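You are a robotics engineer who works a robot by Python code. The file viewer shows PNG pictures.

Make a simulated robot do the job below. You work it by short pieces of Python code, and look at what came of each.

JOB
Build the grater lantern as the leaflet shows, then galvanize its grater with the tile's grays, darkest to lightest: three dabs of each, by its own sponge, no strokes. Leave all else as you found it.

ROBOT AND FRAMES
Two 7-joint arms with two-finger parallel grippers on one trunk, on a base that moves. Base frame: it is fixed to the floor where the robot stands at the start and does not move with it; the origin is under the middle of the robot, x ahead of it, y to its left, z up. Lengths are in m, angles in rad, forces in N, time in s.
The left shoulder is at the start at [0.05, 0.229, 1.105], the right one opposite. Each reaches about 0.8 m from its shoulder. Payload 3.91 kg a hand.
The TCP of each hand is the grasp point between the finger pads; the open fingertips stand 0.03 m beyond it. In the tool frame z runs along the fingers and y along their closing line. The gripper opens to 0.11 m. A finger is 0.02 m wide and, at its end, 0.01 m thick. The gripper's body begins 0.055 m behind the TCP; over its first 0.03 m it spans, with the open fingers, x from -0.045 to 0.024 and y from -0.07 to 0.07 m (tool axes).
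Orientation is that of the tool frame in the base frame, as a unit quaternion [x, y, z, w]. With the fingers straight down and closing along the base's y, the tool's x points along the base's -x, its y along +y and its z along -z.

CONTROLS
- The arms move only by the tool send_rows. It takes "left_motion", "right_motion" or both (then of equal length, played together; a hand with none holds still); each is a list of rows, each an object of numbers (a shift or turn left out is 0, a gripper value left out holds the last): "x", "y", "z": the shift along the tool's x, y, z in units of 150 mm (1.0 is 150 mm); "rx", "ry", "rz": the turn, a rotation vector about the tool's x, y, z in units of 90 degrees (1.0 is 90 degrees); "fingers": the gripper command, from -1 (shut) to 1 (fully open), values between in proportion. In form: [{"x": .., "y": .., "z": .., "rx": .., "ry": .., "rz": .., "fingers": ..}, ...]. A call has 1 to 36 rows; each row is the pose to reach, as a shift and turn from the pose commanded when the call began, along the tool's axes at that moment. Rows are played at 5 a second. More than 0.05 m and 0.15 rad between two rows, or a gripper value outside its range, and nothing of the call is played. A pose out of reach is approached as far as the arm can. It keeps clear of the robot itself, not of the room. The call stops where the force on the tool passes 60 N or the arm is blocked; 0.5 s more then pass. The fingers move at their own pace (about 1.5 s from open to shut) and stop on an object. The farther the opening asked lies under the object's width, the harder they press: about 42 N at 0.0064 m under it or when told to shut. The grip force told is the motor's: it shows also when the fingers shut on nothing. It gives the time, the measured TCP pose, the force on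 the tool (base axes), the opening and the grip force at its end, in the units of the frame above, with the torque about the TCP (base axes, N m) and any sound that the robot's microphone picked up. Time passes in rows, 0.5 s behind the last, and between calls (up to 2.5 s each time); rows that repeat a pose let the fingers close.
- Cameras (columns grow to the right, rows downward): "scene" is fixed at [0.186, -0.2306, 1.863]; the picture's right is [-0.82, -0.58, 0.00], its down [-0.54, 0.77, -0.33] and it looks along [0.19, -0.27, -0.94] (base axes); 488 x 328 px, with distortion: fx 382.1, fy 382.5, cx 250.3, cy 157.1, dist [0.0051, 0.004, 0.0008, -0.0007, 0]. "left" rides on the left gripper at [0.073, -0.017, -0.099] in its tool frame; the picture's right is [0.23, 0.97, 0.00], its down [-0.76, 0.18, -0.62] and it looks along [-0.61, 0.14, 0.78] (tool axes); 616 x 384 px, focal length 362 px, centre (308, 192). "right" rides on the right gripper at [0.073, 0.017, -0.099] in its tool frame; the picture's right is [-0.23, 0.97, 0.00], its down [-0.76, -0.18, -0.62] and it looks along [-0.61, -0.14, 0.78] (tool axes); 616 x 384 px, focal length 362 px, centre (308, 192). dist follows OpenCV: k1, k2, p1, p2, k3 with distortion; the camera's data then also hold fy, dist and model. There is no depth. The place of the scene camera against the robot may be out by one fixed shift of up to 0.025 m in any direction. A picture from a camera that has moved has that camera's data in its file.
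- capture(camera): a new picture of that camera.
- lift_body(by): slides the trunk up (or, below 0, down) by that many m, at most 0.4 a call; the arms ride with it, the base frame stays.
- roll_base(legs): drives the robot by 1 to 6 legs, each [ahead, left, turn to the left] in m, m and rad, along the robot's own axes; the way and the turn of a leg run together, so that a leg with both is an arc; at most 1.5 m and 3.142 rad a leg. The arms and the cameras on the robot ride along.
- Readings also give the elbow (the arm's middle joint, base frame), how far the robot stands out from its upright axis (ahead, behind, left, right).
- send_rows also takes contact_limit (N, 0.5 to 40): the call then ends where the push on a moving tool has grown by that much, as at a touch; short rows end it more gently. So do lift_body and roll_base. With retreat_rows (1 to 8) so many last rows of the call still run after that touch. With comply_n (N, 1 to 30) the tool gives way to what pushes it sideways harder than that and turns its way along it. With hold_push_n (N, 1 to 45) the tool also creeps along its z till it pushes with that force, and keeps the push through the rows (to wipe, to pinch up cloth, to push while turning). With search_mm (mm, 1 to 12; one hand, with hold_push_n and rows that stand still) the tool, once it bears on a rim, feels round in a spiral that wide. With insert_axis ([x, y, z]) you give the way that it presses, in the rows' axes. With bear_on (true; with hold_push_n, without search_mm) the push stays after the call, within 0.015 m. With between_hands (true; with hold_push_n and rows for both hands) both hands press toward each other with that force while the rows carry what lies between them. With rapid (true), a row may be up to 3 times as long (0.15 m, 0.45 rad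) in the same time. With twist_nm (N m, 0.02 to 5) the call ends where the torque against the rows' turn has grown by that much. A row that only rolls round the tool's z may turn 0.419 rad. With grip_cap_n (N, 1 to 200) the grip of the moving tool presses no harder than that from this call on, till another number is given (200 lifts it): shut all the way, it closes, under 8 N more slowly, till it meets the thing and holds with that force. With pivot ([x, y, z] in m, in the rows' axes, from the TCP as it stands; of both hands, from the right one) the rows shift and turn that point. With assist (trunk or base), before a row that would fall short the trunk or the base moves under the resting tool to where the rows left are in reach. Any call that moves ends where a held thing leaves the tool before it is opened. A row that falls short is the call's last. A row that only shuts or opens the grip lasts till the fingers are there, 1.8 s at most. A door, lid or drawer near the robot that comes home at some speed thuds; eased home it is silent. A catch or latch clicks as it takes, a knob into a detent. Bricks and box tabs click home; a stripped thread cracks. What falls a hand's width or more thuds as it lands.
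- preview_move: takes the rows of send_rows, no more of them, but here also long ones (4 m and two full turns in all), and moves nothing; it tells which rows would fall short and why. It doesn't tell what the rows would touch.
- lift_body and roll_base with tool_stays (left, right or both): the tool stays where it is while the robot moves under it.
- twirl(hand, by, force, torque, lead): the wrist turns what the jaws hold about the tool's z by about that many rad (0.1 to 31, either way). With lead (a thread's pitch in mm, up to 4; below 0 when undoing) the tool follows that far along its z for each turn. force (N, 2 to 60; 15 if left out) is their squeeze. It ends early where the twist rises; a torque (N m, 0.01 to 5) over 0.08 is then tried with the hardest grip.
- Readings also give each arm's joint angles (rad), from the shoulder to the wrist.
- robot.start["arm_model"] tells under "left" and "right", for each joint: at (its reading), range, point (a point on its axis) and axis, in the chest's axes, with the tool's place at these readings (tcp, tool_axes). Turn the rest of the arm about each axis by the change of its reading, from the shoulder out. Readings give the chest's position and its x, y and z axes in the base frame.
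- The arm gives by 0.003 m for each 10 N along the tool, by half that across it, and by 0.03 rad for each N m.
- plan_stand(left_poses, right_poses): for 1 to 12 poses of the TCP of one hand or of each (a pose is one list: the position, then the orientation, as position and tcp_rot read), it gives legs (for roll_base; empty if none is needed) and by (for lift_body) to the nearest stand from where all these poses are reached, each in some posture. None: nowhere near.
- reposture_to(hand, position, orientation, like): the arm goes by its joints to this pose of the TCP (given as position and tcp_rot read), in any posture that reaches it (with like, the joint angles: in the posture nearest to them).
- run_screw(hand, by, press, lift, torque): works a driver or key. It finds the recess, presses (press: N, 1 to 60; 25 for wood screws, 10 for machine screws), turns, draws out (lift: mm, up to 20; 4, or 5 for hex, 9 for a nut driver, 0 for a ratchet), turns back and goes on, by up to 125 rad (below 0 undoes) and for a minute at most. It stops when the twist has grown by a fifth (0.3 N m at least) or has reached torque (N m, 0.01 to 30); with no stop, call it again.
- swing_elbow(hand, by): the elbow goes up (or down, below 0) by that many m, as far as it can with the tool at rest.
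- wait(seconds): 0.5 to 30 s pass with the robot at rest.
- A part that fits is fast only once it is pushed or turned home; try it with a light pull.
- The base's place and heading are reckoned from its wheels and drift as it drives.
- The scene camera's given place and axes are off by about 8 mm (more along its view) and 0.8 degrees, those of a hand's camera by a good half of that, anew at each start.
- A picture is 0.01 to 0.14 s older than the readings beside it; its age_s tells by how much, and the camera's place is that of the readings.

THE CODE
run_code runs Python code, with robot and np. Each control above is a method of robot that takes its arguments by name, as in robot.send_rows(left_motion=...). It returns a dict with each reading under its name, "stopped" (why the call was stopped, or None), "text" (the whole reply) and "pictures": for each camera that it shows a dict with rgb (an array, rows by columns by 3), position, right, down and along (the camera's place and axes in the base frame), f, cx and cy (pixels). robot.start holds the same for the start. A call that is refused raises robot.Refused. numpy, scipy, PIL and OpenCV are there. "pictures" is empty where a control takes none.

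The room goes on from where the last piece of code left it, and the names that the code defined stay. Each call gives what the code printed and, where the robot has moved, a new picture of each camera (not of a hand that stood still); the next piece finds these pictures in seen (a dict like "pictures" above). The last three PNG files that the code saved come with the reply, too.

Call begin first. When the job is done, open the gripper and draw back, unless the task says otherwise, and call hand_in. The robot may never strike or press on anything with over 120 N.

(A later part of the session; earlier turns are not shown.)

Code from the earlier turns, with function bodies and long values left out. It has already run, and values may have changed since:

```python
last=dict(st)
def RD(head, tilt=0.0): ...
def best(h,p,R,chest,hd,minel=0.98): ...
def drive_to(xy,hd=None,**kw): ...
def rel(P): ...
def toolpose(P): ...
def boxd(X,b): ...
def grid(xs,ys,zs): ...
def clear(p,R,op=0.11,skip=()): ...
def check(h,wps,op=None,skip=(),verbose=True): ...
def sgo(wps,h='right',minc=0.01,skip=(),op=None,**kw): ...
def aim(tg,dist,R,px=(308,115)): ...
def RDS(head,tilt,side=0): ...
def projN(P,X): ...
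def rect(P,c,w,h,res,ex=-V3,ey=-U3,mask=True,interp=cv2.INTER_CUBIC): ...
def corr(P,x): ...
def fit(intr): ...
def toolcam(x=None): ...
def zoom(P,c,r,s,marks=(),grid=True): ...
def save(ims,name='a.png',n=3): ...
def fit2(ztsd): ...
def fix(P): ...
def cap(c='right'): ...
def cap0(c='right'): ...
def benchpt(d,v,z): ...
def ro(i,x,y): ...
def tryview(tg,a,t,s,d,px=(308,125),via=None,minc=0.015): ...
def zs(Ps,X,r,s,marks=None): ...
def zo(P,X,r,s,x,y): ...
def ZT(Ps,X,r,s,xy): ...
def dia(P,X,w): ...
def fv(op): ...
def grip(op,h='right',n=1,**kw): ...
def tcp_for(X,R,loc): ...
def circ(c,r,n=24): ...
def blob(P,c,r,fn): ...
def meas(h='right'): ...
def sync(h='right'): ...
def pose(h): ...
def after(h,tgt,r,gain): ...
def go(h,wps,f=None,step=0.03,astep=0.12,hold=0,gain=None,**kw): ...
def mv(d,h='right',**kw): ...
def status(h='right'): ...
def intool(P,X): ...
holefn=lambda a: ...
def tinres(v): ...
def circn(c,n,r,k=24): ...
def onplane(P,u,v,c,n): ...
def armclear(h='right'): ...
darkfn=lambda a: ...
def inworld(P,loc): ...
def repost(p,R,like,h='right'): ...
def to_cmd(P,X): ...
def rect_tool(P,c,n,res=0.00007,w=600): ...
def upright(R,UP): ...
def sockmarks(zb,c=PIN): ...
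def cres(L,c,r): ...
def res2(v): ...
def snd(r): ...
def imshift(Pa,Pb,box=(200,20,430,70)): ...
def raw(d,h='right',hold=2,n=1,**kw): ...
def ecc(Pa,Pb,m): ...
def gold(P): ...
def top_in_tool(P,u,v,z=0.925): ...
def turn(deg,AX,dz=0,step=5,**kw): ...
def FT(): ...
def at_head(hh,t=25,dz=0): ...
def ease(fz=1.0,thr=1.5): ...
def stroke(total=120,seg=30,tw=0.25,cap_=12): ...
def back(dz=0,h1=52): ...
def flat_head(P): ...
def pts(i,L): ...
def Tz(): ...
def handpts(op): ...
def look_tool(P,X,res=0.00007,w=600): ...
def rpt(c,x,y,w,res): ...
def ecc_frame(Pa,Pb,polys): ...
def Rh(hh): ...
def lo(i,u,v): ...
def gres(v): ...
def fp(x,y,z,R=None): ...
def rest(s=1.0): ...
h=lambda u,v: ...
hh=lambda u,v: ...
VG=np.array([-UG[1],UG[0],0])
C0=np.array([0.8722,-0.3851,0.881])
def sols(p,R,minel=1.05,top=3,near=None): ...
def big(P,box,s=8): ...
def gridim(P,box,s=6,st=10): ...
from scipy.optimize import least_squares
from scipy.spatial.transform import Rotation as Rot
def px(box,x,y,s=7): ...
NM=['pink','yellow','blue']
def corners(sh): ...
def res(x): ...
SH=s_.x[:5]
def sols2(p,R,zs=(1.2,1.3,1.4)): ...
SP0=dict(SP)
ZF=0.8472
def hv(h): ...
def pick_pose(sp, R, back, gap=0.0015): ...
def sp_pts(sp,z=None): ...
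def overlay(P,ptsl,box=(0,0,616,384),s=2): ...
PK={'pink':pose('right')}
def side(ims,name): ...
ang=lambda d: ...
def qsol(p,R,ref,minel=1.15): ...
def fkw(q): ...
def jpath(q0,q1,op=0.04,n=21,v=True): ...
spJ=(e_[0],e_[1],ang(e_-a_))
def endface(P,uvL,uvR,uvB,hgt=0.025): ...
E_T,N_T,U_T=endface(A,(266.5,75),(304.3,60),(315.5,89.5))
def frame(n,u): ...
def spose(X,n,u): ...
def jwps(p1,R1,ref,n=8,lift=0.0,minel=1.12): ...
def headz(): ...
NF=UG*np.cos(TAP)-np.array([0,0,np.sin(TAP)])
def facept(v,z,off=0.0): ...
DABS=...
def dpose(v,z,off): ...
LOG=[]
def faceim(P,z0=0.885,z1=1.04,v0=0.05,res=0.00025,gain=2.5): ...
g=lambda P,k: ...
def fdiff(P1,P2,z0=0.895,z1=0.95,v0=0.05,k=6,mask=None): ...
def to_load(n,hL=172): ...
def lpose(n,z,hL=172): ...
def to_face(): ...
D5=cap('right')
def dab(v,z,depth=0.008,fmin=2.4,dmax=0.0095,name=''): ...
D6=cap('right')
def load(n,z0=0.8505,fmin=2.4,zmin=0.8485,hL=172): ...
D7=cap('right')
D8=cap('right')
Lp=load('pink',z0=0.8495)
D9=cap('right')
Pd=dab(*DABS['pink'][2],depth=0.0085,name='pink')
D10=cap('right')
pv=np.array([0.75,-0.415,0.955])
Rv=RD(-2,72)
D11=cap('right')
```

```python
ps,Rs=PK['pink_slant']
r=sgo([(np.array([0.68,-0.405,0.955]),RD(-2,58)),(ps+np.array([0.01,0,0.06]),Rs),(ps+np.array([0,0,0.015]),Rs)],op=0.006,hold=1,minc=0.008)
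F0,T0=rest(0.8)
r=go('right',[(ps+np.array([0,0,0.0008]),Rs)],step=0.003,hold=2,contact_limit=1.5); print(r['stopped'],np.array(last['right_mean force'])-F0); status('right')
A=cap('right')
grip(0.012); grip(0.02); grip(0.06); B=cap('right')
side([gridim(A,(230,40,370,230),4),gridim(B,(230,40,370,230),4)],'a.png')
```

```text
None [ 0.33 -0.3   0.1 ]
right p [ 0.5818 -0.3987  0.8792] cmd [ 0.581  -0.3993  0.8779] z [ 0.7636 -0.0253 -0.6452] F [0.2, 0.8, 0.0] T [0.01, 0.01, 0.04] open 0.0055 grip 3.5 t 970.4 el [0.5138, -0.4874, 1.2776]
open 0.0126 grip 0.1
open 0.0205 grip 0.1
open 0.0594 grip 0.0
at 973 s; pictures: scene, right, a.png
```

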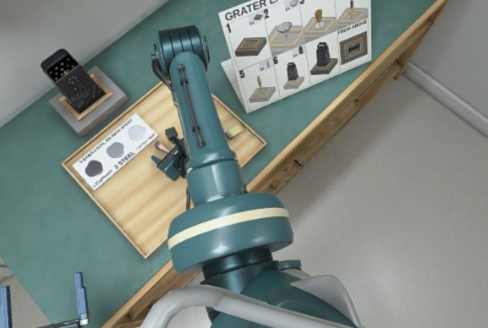

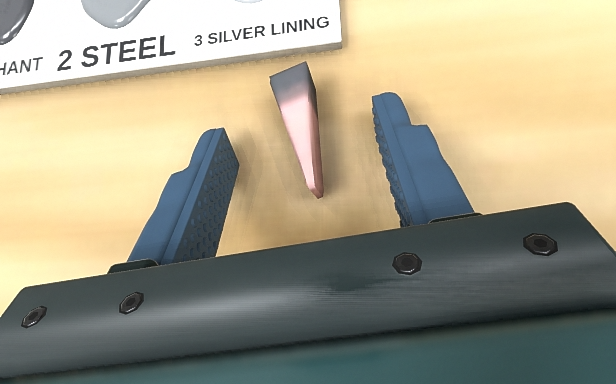

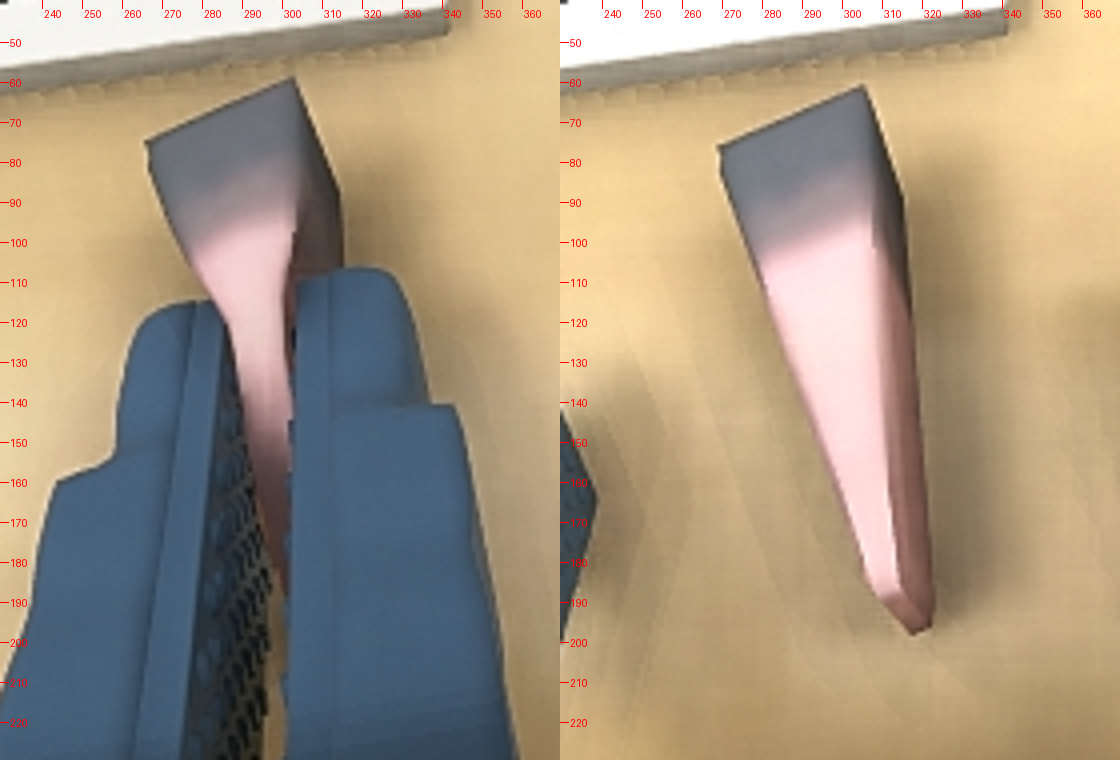

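```python
r=mv([0.005,0,0.012],step=0.004,hold=1)
yl=np.cross([0,0,1],hv(spJ[2]))
r=mv(yl*0.024,step=0.006,hold=1); A=cap('right')
r=mv(yl*0.013,step=0.002,hold=2,contact_limit=2); print(r['stopped']); B=cap('right')
r=mv([-0.005,0,0.03],step=0.008,hold=2); Cc=cap('right')
side([big(P_,(230,40,410,240),2) for P_ in (A,B,Cc)],'a.png')
```

```text
None
at 978 s; pictures: scene, right, a.png
```

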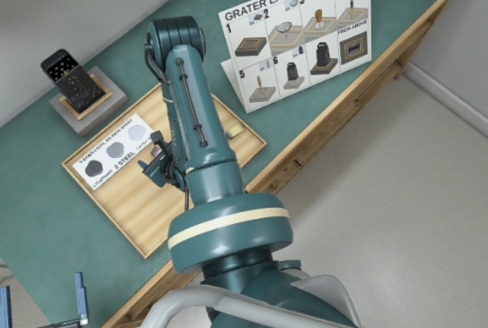

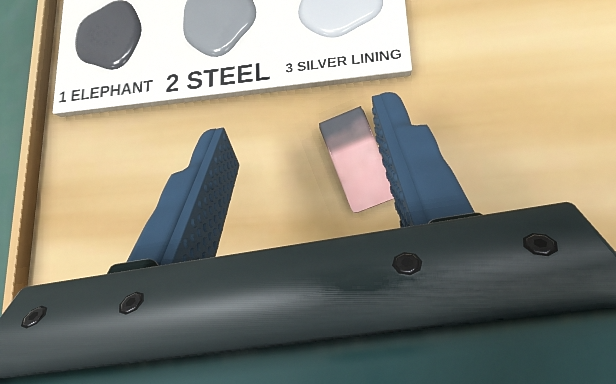

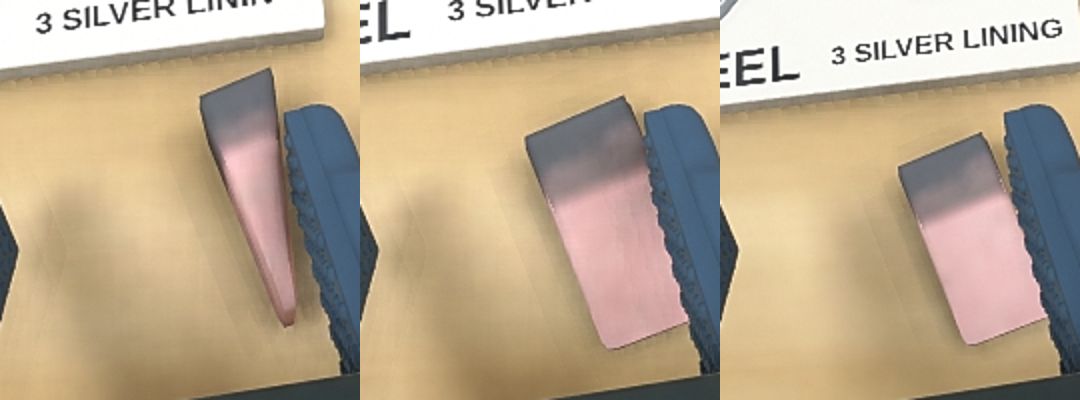

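```python
def fitsp(obs,sp0):
    c=corners(SH)
    def res(q):
        o=[]
        for P,k,uv in obs:
            X=Rot.from_euler('z',q[2],degrees=True).apply(c[k])+np.array([q[0],q[1],ZF]); o+=list(np.ravel(projN(P,X[None]))[:2]-np.array(uv))
        return o
    s=least_squares(res,sp0,x_scale=[0.001,0.001,1]); print('fit',s.x.round(4),'rms',np.sqrt(np.mean(s.fun**2)).round(2)); return tuple(s.x)
spK=fitsp([(Cc,'TL',(319,123.5)),(Cc,'TR',(361,106)),(Cc,'tl',(354,213.5))],(0.62,-0.38,5))
RK=RD(spK[2],-15); pK=pick_pose(spK,RK,0.026,gap=0.0012)
grip(0.044)
r=sgo([(np.array([0.60,-0.39,0.95]),RD(spK[2],45))],op=0.044)
w=jwps(pK+np.array([0,0,0.04]),RK,[-0.9,2.3,-0.7,1.7,-0.2,0.65,0.0],n=10)
print(check('right',w,op=0.044))
```

```text
fit [ 0.6232 -0.3821  9.9046] rms 0.45
open 0.044 grip 0.0
q1 [-0.73  2.17 -0.69  1.72 -0.28  0.55 -0.12] [ 0.55 -0.37  1.39] 0.39 min head z 0.873
clear 0.040 bench | every row is in reach 
(True, (0.040399999999999936, 'bench'))
at 980 s; pictures: scene, right
```

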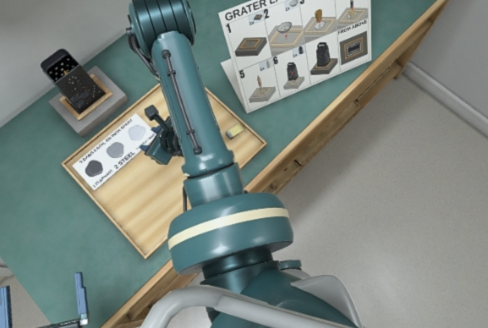

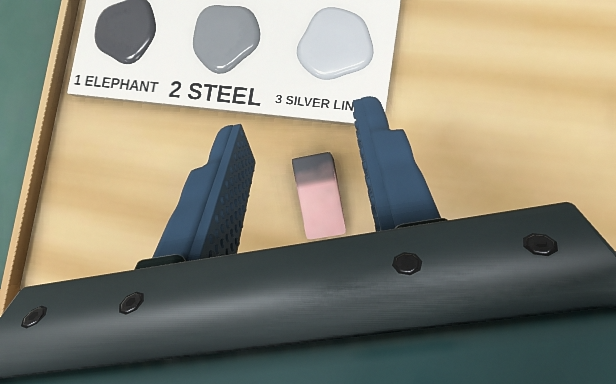

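```python
r=sgo(w,op=0.044,hold=2); status('right'); print(last['right_joint angles'],armclear())
K1=cap('right'); overlay(K1,[sp_pts(spK)],(220,40,400,200),5).save('a.png')
```

```text
right p [ 0.6062 -0.386   0.9212] cmd [ 0.6053 -0.3853  0.92  ] z [-0.2551 -0.0457 -0.9658] F [0.3, 0.2, 0.7] T [0.03, 0.0, 0.02] open 0.044 grip 0.3 t 982.9 el [0.551, -0.35, 1.387]
[-0.796, 2.231, -0.698, 1.723, -0.105, 0.539, -0.255] (0.132, 'grater')
at 983 s; pictures: scene, right, a.png
```

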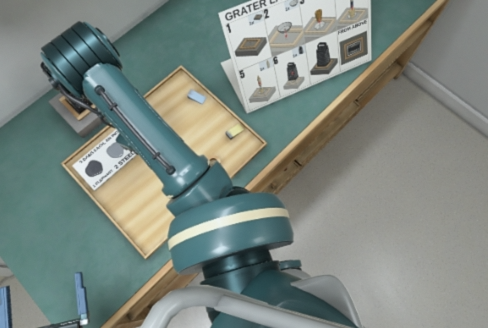

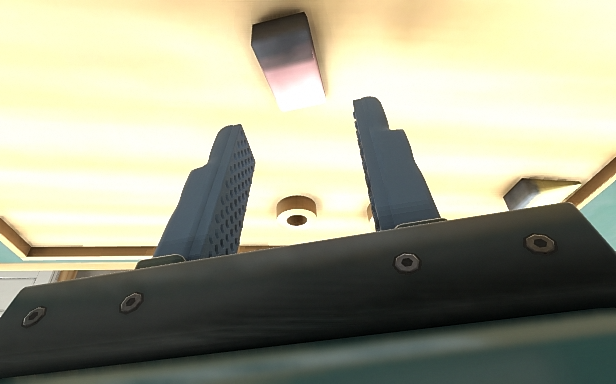

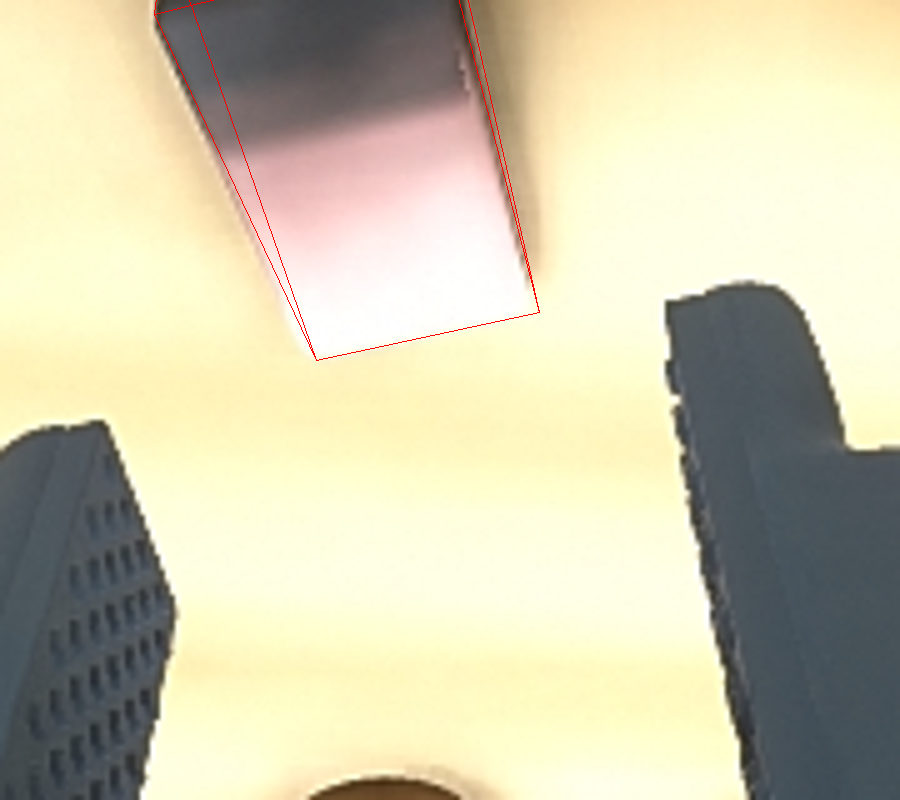

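```python
def down_to(p,R):
    r=go('right',[(p+np.array([0,0,0.005]),R)],step=0.007,hold=1,contact_limit=3)
    if r['stopped']: print('early stop',r['stopped']); return r
    r=go('right',[(p,R)],step=0.0015,hold=2,contact_limit=2); print(r['stopped']); status('right'); return r
down_to(pK,RK)
ims=[big(cap('right'),(230,20,370,190),3)]
grip(0.026); grip(0.018); rest(0.5); status('right'); ims.append(big(cap('right'),(230,20,370,190),3))
PK['pink_back']=pose('right')
r=mv([0,0,0.02],step=0.005,hold=2); status('right'); ims.append(big(cap('right'),(230,20,370,190),3))
side(ims,'a.png')
```

```text
None
right p [ 0.606  -0.3865  0.88  ] cmd [ 0.6053 -0.3853  0.88  ] z [-0.2543 -0.0457 -0.966 ] F [-0.2, 0.1, 0.0] T [-0.02, -0.01, 0.02] open 0.044 grip 0.0 t 986.1 el [0.5607, -0.3519, 1.3489]
open 0.0253 grip 0.0
open 0.0172 grip 1.1
right p [ 0.606  -0.3865  0.8801] cmd [ 0.6053 -0.3853  0.88  ] z [-0.2543 -0.0457 -0.966 ] F [0.3, -0.9, -0.5] T [0.01, 0.0, 0.01] open 0.0212 grip 0.3 t 989.0 el [0.5607, -0.3519, 1.3489]
right p [ 0.6057 -0.3854  0.9003] cmd [ 0.6053 -0.3853  0.9   ] z [-0.2538 -0.0449 -0.9662] F [0.1, 0.4, 0.9] T [0.02, -0.01, -0.01] open 0.0177 grip 1.2 t 990.6 el [0.5591, -0.3516, 1.3694]
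at 991 s; pictures: scene, right, a.png
```

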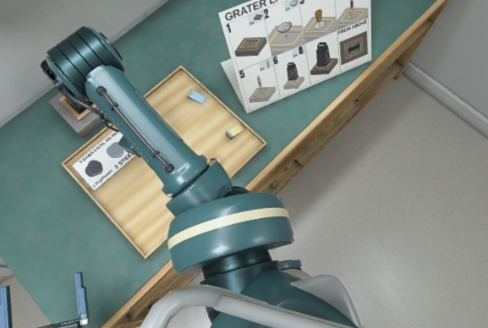

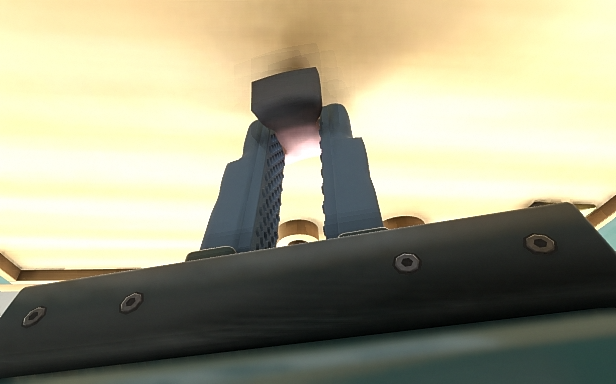

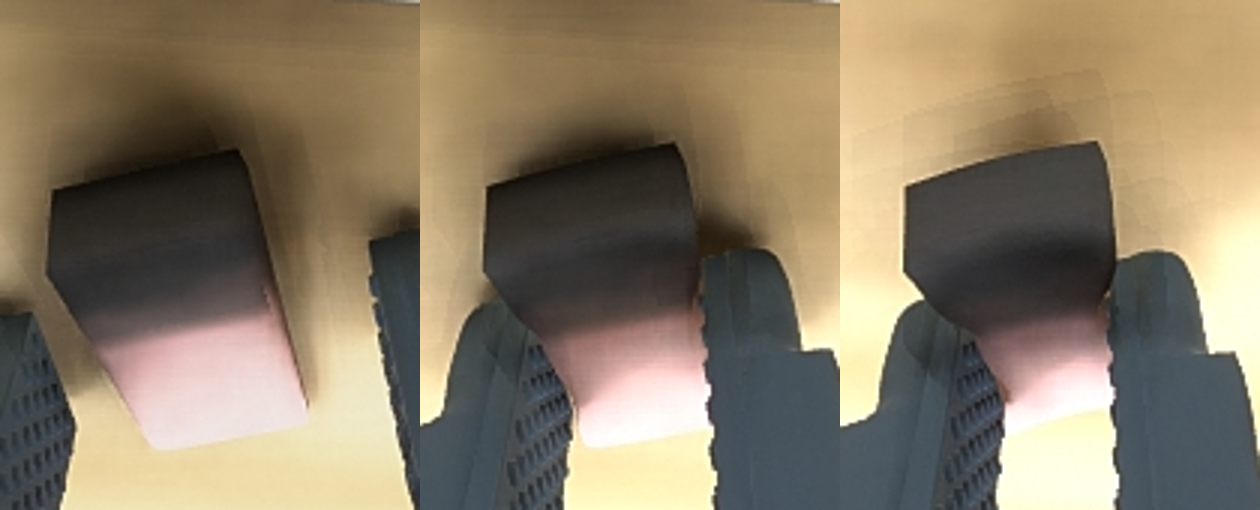

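```python
RO=RD(SP0['pink'][2],-15); pO=pick_pose(SP0['pink'],RO,0.026,gap=0.0016)
w=[(np.array([0.595,-0.44,0.915]),RD(35,-17)),(np.array([0.575,-0.52,0.915]),RD(65,-18)),(pO+np.array([0,0,0.025]),RO)]
print(check('right',w+[(pO,RO)],op=0.036,skip=('bench',)))
r=sgo(w,op=0.02,hold=2,astep=0.09); status('right'); print(last['right_joint angles'],armclear())
K2=cap('right'); overlay(K2,[sp_pts(SP0['pink']),sp_pts(SP0['blue'])],(150,0,470,200),3).save('a.png')
```

```text
clear 0.031 tile | every row is in reach 
(True, (0.03124428999854871, 'tile'))
right p [ 0.5678 -0.5626  0.9058] cmd [ 0.5676 -0.5635  0.9055] z [-0.0483 -0.2559 -0.9655] F [0.2, -0.3, -1.1] T [0.01, -0.03, 0.0] open 0.0177 grip 1.1 t 994.0 el [0.5216, -0.4374, 1.3758]
[-0.417, 2.014, -1.267, 1.768, -0.726, 0.162, -1.204] (0.117, 'leaf6')
at 994 s; pictures: scene, right, a.png
```

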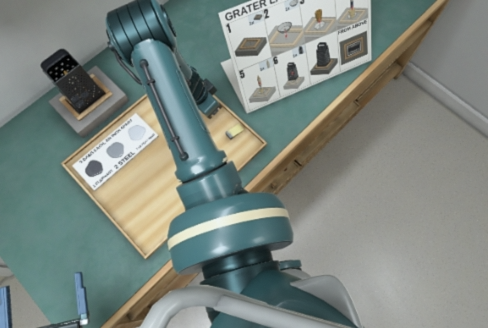

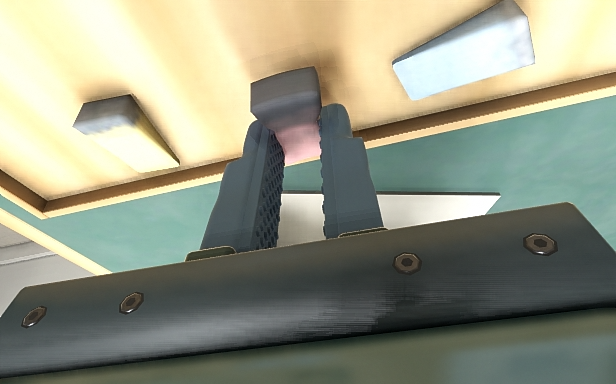

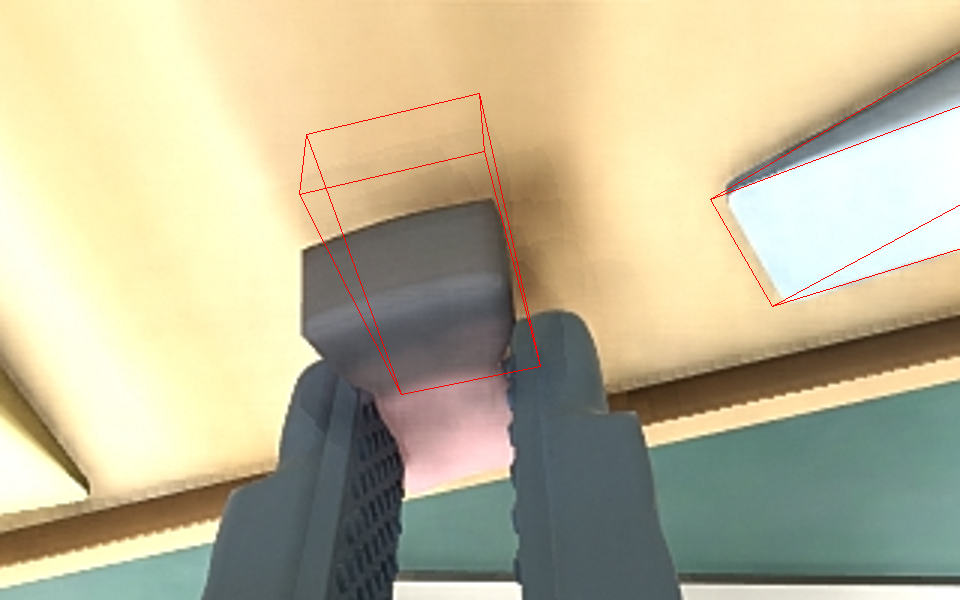

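```python
down_to(pO,RO)
grip(0.026); grip(0.038)
r=mv([0,0,0.04],step=0.006,hold=2); status('right'); print(last['right_joint angles'],armclear())
K3=cap('right'); overlay(K3,[sp_pts(SP0[n]) for n in NM],(50,0,570,200),2).save('a.png')
```

```text
None
right p [ 0.5666 -0.5643  0.8803] cmd [ 0.5674 -0.5639  0.8804] z [-0.0494 -0.2547 -0.9658] F [-0.8, 0.0, 0.5] T [0.01, -0.04, -0.02] open 0.0178 grip 1.8 t 996.6 el [0.5314, -0.4396, 1.3518]
open 0.0258 grip 0.0
open 0.0378 grip 0.1
right p [ 0.567  -0.5648  0.9208] cmd [ 0.5674 -0.5639  0.9204] z [-0.0499 -0.2544 -0.9658] F [-0.4, 0.2, -0.5] T [-0.02, -0.02, -0.01] open 0.0378 grip 0.0 t 1000.1 el [0.5184, -0.4385, 1.3902]
[-0.347, 2.054, -1.321, 1.794, -0.717, 0.187, -1.229] (0.12, 'leaf6')
at 1000 s; pictures: scene, right, a.png
```

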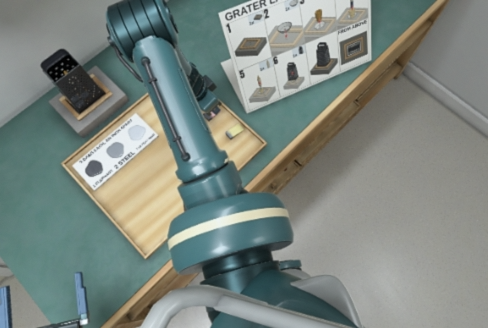

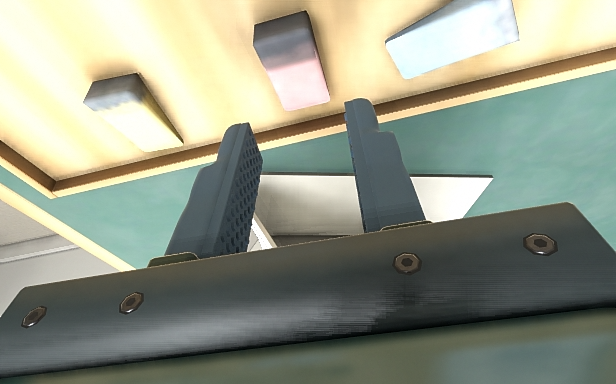

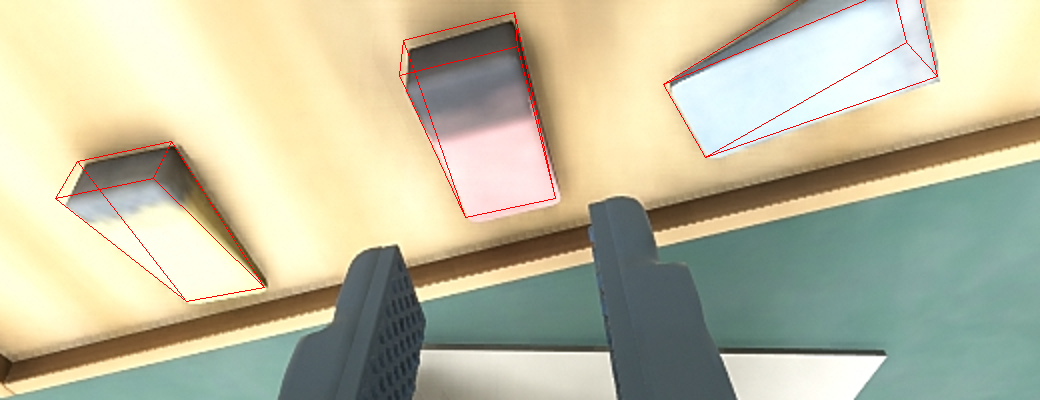

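```python
RY=RD(SP0['yellow'][2],-15); pY=pick_pose(SP0['yellow'],RY,0.024,gap=0.0014)
grip(0.044)
w=[(pY+np.array([0,0,0.04]),RY)]
print(check('right',w+[(pY,RY)],op=0.044,skip=('bench',)))
r=sgo(w,op=0.044,hold=2,step=0.012); status('right'); print(last['right_joint angles'],armclear())
Y1=cap('right'); overlay(Y1,[sp_pts(SP0['yellow'])],(200,0,400,160),5).save('a.png')
```

```text
open 0.0438 grip 0.0
clear 0.052 leaf0 | every row is in reach 
(True, (0.05230392503019915, 'leaf0'))
right p [ 0.4807 -0.5567  0.9217] cmd [ 0.4808 -0.5558  0.9206] z [-0.0547 -0.2552 -0.9653] F [-0.8, 0.4, -0.3] T [0.0, 0.02, 0.0] open 0.0438 grip 0.1 t 1002.7 el [0.5351, -0.4133, 1.3873]
[-0.538, 2.094, -1.346, 2.065, -0.705, -0.14, -1.187] (0.143, 'leaf5')
at 1003 s; pictures: scene, right, a.png
```

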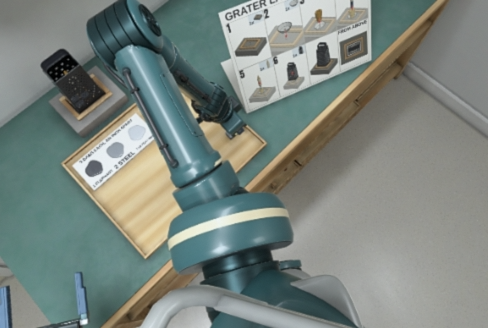

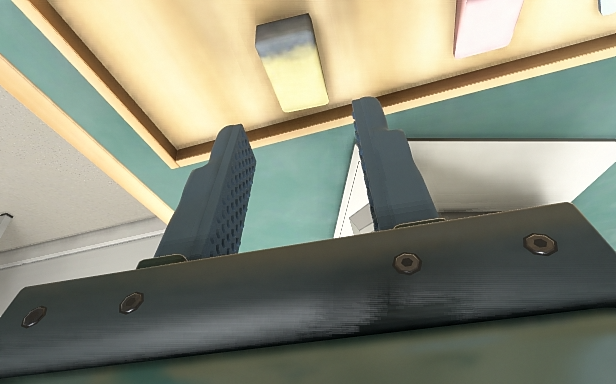

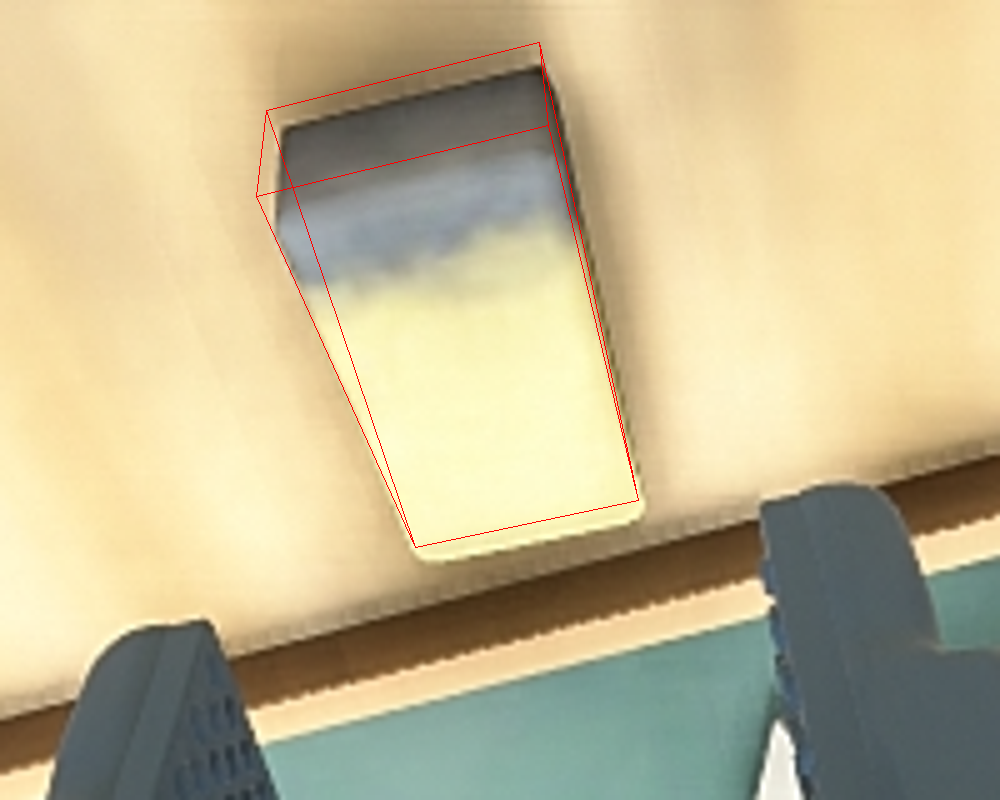

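```python
pY=pick_pose(SP0['yellow'],RY,0.026,gap=0.0014)
down_to(pY,RY)
grip(0.026); grip(0.018); rest(1.5); status('right'); ims=[big(cap('right'),(230,20,370,190),3)]
PK['yellow']=pose('right')
r=mv([0,0,0.02],step=0.005,hold=2); status('right'); ims.append(big(cap('right'),(230,20,370,190),3))
side(ims,'a.png')
spI=(0.625,-0.40,0.0); RI=RD(0,-15); pI=pick_pose(spI,RI,0.024,gap=0.0018)
w=[(np.array([0.50,-0.545,0.915]),RD(72,-16)),(np.array([0.565,-0.49,0.915]),RD(45,-17)),(pI+np.array([0,0,0.025]),RI)]
print(check('right',w+[(pI,RI)],op=0.036,skip=('bench',)))
```

```text
None
right p [ 0.4806 -0.5588  0.8799] cmd [ 0.4805 -0.5574  0.8802] z [-0.057  -0.2546 -0.9654] F [0.4, -0.2, 0.1] T [-0.02, 0.02, 0.01] open 0.0438 grip 0.0 t 1006.0 el [0.5469, -0.4193, 1.3462]
open 0.0258 grip 0.1
open 0.0174 grip 0.9
right p [ 0.4805 -0.5588  0.88  ] cmd [ 0.4805 -0.5574  0.8802] z [-0.057  -0.2546 -0.9654] F [0.6, -0.2, 0.3] T [-0.02, -0.01, -0.02] open 0.0174 grip 1.4 t 1009.7 el [0.5469, -0.4193, 1.3462]
right p [ 0.4794 -0.5577  0.9   ] cmd [ 0.4805 -0.5574  0.9002] z [-0.0566 -0.2554 -0.9652] F [-0.4, -0.2, -0.1] T [-0.02, -0.01, 0.02] open 0.0174 grip 1.2 t 1011.2 el [0.5399, -0.4124, 1.364]
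clear 0.026 tile | every row is in reach 
(True, (0.02551637762678351, 'tile'))
at 1011 s; pictures: scene, right, a.png
```

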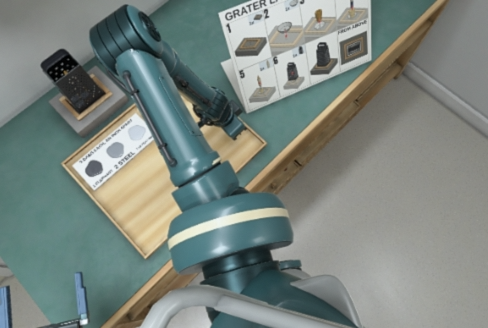

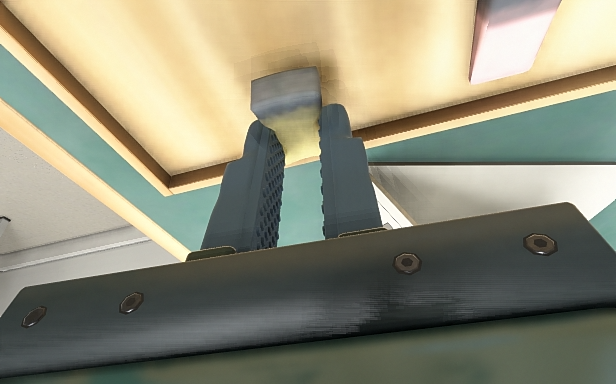

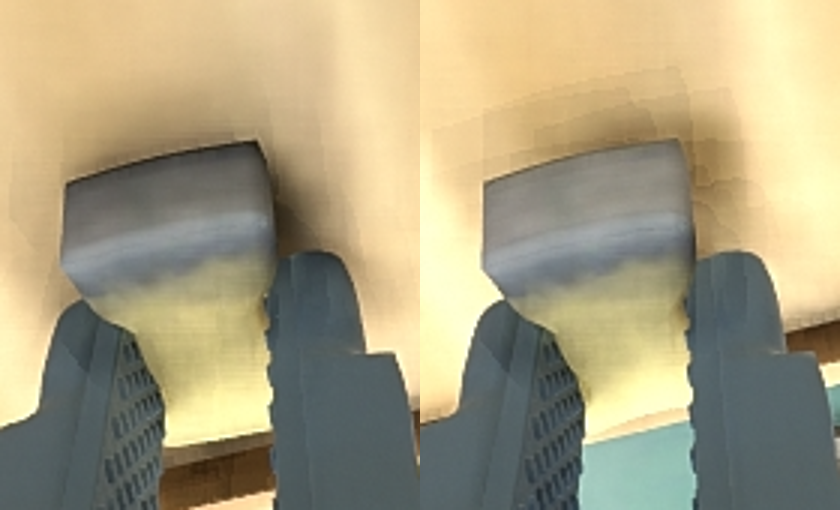

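```python
r=sgo(w,op=0.02,hold=2,astep=0.09); status('right'); print(last['right_joint angles'],armclear())
down_to(pI,RI)
grip(0.026); grip(0.044)
r=mv([0,0,0.045],step=0.008,hold=1)
R3=RD(0,50); p3=pick_pose(spI,R3,0.0185,gap=0.001)
w=jwps(p3+np.array([-0.004,0,0.035]),R3,[-0.4,1.76,-1.1,2.2,-0.38,-1.28,-0.3],n=10,lift=0.02)
print(check('right',w,op=0.044))
r=sgo(w,op=0.044,hold=2); status('right'); print(last['right_joint angles'],armclear())
Y2=cap('right'); im=overlay(Y2,[sp_pts(spI)],(250,80,370,220),6); im.save('a.png'); gridim(Y2,(250,80,370,220),6).save('b.png')
```

```text
right p [ 0.6092 -0.4003  0.9054] cmd [ 0.6089 -0.4001  0.9055] z [-0.2592  0.0031 -0.9658] F [-0.7, -0.1, 0.3] T [-0.03, -0.01, 0.03] open 0.0174 grip 1.1 t 1015.2 el [0.5571, -0.3567, 1.3704]
[-0.862, 2.182, -0.698, 1.651, 0.045, 0.562, -0.26] (0.122, 'grater')
None
right p [ 0.6091 -0.3995  0.8797] cmd [ 0.6088 -0.4     0.8806] z [-0.2601  0.002  -0.9656] F [0.0, 0.2, 0.6] T [0.02, -0.01, -0.03] open 0.0174 grip 1.1 t 1017.9 el [0.562, -0.3574, 1.3451]
open 0.0263 grip 0.0
open 0.0444 grip 0.1
q1 [-0.25  1.76 -1.26  2.21 -0.44 -1.25 -0.32] [ 0.52 -0.48  1.31] 0.3 min head z 0.883
clear 0.035 bench | every row is in reach 
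(True, (0.03519999999999984, 'bench'))
right p [ 0.5808 -0.4011  0.9095] cmd [ 0.5795 -0.4     0.9101] z [ 0.7672  0.005  -0.6414] F [-0.3, 0.4, 0.3] T [-0.04, -0.02, 0.02] open 0.0444 grip 0.0 t 1023.3 el [0.5255, -0.4724, 1.3097]
[-0.401, 1.768, -1.126, 2.208, -0.436, -1.257, -0.281] (0.117, 'rings')
at 1023 s; pictures: scene, right, a.png, b.png
```

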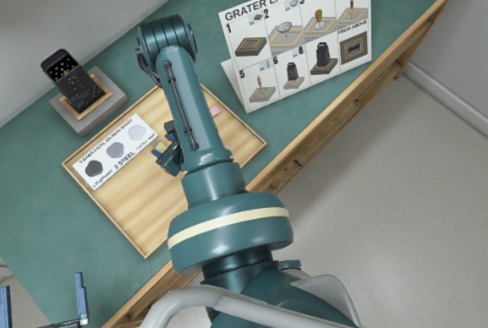

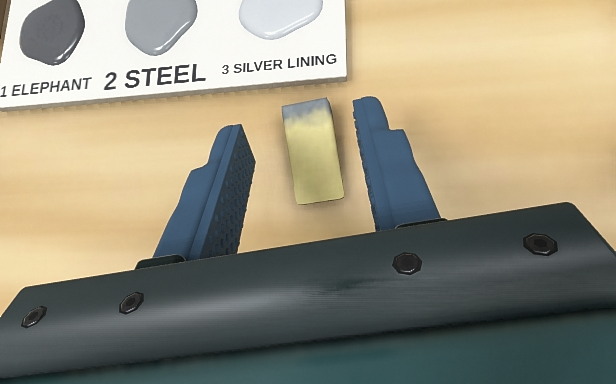

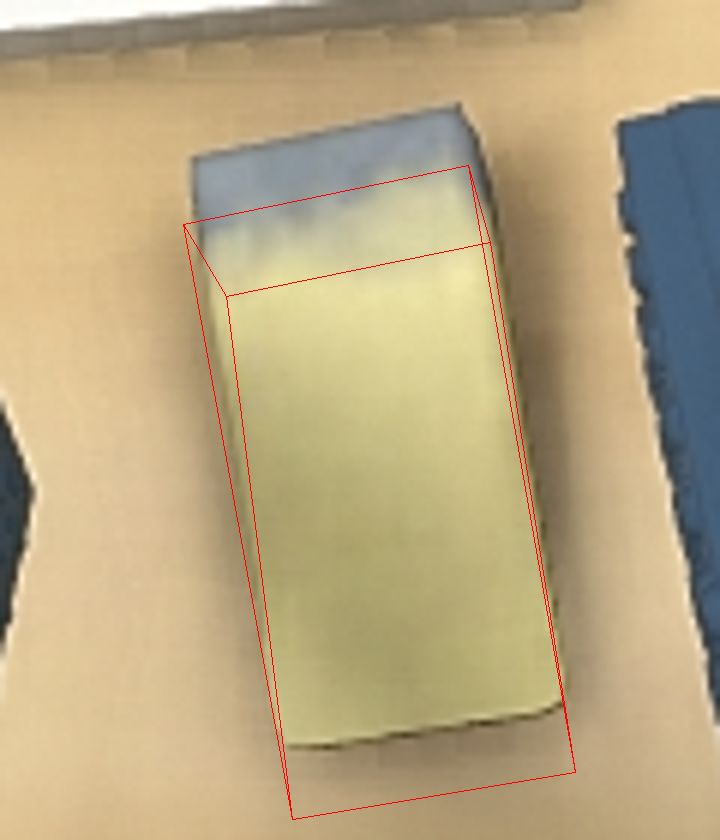

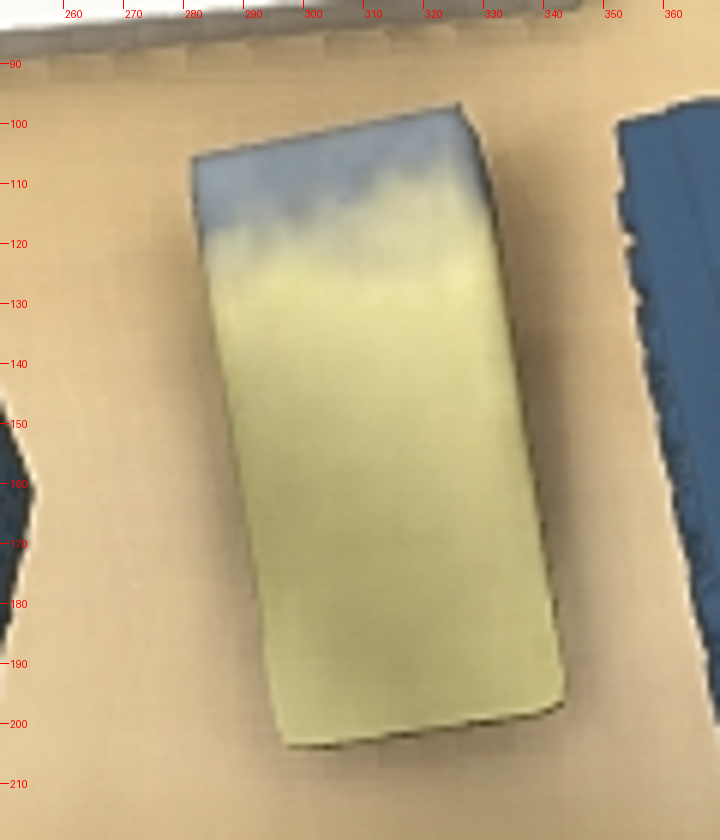

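```python
spJ=fitsp([(Y2,'TL',(281.3,105.5)),(Y2,'TR',(326.3,96.5)),(Y2,'tl',(296.3,204.7)),(Y2,'tr',(344.2,197.3))],spI)
R3=RD(spJ[2],50); p3=pick_pose(spJ,R3,0.0195,gap=0.001)
down_to(p3,R3)
ims=[gridim(cap('right'),(240,50,360,210),3)]
grip(0.026); grip(0.019); ims.append(gridim(cap('right'),(240,50,360,210),3))
grip(0.013); rest(1.5); status('right'); A=cap('right'); ims.append(gridim(A,(240,50,360,210),3))
PK['yellow_slant']=pose('right')
r=mv([0,0,0.015],step=0.005,hold=3); status('right'); B=cap('right'); ims.append(gridim(B,(240,50,360,210),3))
side(ims,'a.png')
```

```text
fit [ 0.6308 -0.4008 -0.8505] rms 0.62
None
right p [ 0.5896 -0.4004  0.8756] cmd [ 0.5883 -0.4001  0.8751] z [ 0.7665 -0.0089 -0.6422] F [0.8, -0.4, -0.3] T [0.02, -0.01, 0.02] open 0.0444 grip 0.1 t 1026.4 el [0.5193, -0.4842, 1.2756]
open 0.0262 grip 0.1
open 0.0179 grip 0.6
open 0.0126 grip 1.9
right p [ 0.5893 -0.4004  0.8758] cmd [ 0.5883 -0.4001  0.8751] z [ 0.7666 -0.0089 -0.6421] F [0.9, -0.1, 0.5] T [-0.02, -0.04, -0.01] open 0.0125 grip 1.2 t 1031.1 el [0.5193, -0.4842, 1.2756]
right p [ 0.5898 -0.4013  0.8895] cmd [ 0.5883 -0.4001  0.8901] z [ 0.767  -0.0082 -0.6416] F [0.3, 0.3, -0.2] T [0.02, -0.04, 0.01] open 0.0125 grip 1.6 t 1032.6 el [0.5214, -0.4806, 1.2925]
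at 1033 s; pictures: scene, right, a.png
```

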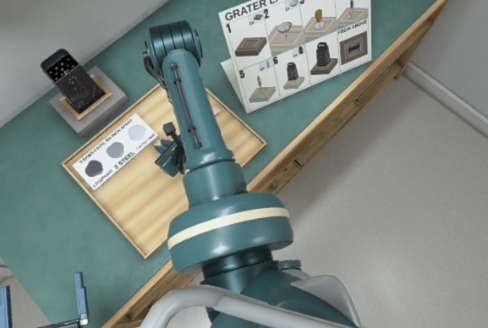

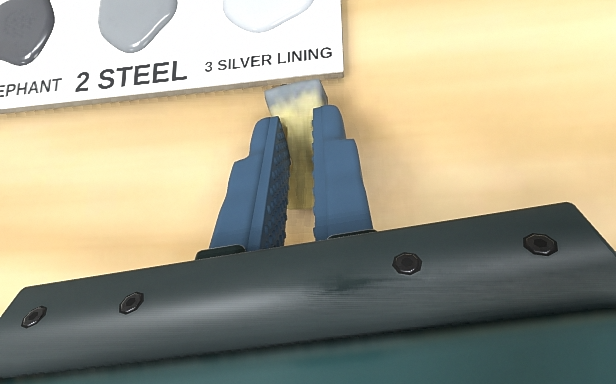

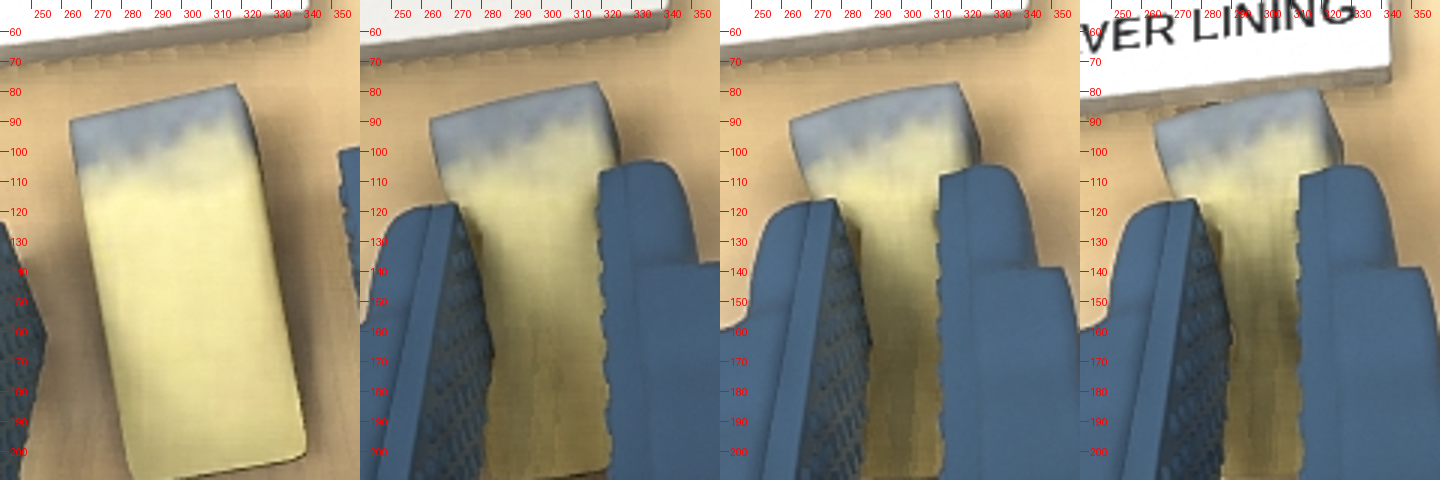

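```python
PINK_G=(E_T.copy(),N_T.copy(),U_T.copy())
ps,Rs=PK['yellow_slant']
E_T=Rs.inv().apply(np.array([spJ[0],spJ[1],ZF+0.0075])-ps)+np.array([0,0,-0.0008]); N_T=Rs.inv().apply(hv(spJ[2])); U_T=Rs.inv().apply([0,0,1.0]); print(E_T,N_T,U_T)
XS=np.array([0.625,-0.40,ZF])
for hS in (-95,-80,-60):
    p,R=spose(XS,[0,0,-1],hv(hS)); print(hS,p.round(3),clear(p,R,0.03,skip=('bench',))); sols2(p,R,zs=(1.25,1.3,1.35))
r=mv([0.01,0,0.05],step=0.01,hold=1)
pS,RS=spose(XS+[0,0,0.035],[0,0,-1],hv(-95))
w=jwps(pS,RS,[-0.3,1.9,-0.9,1.8,-0.2,0.6,1.4],n=10,lift=0.01)
print(check('right',w,op=0.02))
```

```text
[ 0.0116 -0.      0.0449] [0.6428 0.     0.766 ] [ 0.766   0.     -0.6428]
-95 [ 0.623 -0.42   0.889] (0.004659288348639383, 'tile')
   br 1  | el[ 0.41 -0.58  1.25] q[-0.45  0.78  1.16] M0.13 | el[ 0.56 -0.41  1.3 ] q[1.19 1.12 0.18] M0.03 | el[ 0.52 -0.48  1.31] q[0.75 0.87 0.38] M0.80
   br -1  | el[ 0.41 -0.58  1.25] q[ 2.69 -0.78 -1.98] M0.13 | el[ 0.56 -0.41  1.3 ] q[-1.95 -1.12 -2.96] M0.03 | el[ 0.52 -0.48  1.31] q[-2.39 -0.87 -2.76] M0.24
-80 [ 0.628 -0.42   0.889] (0.004659288348639383, 'tile')
   br 1  | el[ 0.44 -0.56  1.25] q[-0.41  0.97  0.96] M0.07 | el[ 0.53 -0.46  1.3 ] q[0.63 1.03 0.34] M0.44 | el[ 0.53 -0.46  1.3 ] q[0.63 1.03 0.34] M0.44
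   br -1  | el[ 0.44 -0.56  1.25] q[ 2.73 -0.97 -2.18] M0.07 | el[ 0.53 -0.46  1.3 ] q[-2.51 -1.03 -2.8 ] M0.20 | el[ 0.53 -0.46  1.3 ] q[-2.51 -1.03 -2.8 ] M0.20
-60 [ 0.635 -0.417  0.889] (0.004659288348639383, 'tile')
   br 1  | el[ 0.5  -0.5   1.26] q[-0.17  1.16  0.6 ] M0.23 | el[ 0.54 -0.44  1.28] q[0.39 1.19 0.3 ] M0.01 | el[ 0.54 -0.44  1.28] q[0.39 1.19 0.3 ] M0.01
   br -1  | el[ 0.54 -0.45  1.28] q[-2.84 -1.17 -2.79] M0.02 | el[ 0.54 -0.44  1.28] q[-2.75 -1.19 -2.84] M0.01 | el[ 0.54 -0.44  1.28] q[-2.75 -1.19 -2.84] M0.01
q1 [ 0.04  1.87 -1.52  1.53  0.68  0.86  0.44] [ 0.5  -0.49  1.35] 0.7 min head z 0.882
clear 0.040 tile | every row is in reach 
(True, (0.03965928834863942, 'tile'))
at 1034 s; pictures: scene, right
```

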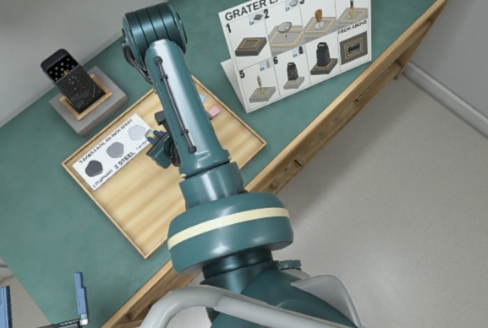

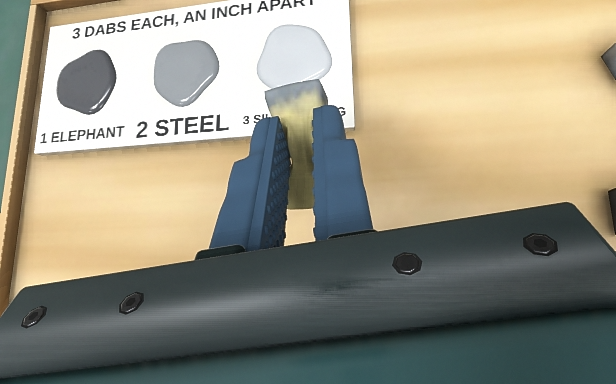

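```python
XS=np.array([0.612,-0.39,ZF])
pS,RS=spose(XS+[0,0,0.035],[0,0,-1],hv(-95))
w=jwps(pS,RS,[-0.3,1.9,-0.9,1.8,0.5,0.8,0.6],n=10,lift=0.01)
r=sgo(w,op=0.02,hold=2); status('right'); print(last['right_joint angles'],armclear())
r=go('right',[spose(XS+[0,0,0.008],[0,0,-1],hv(-95))],step=0.006,hold=2,contact_limit=2)
A=cap('right'); Pl=cap('left'); uv=np.ravel(projN(Pl,XS[None]+[0,0,0.03])); u,v=int(uv[0]),int(uv[1]); print(uv)
side([gridim(A,(240,50,360,210),4),big(Pl,(u-45,v-45,u+45,v+35),8)],'a.png')
```

```text
q1 [-0.31  1.9  -1.3   1.6   0.88  0.9   0.29] [ 0.52 -0.46  1.35] 0.66 min head z 0.882
right p [ 0.61   -0.4099  0.9249] cmd [ 0.6103 -0.4099  0.9241] z [ 0.0539  0.6404 -0.7661] F [0.2, -0.6, 0.0] T [0.01, 0.01, 0.04] open 0.0125 grip 1.1 t 1038.7 el [0.5377, -0.4297, 1.3486]
[-0.625, 1.957, -1.127, 1.611, 1.049, 1.009, 0.208] (0.099, 'leaf5')
[429.8408 215.805 ]
at 1040 s; pictures: scene, right, a.png
```

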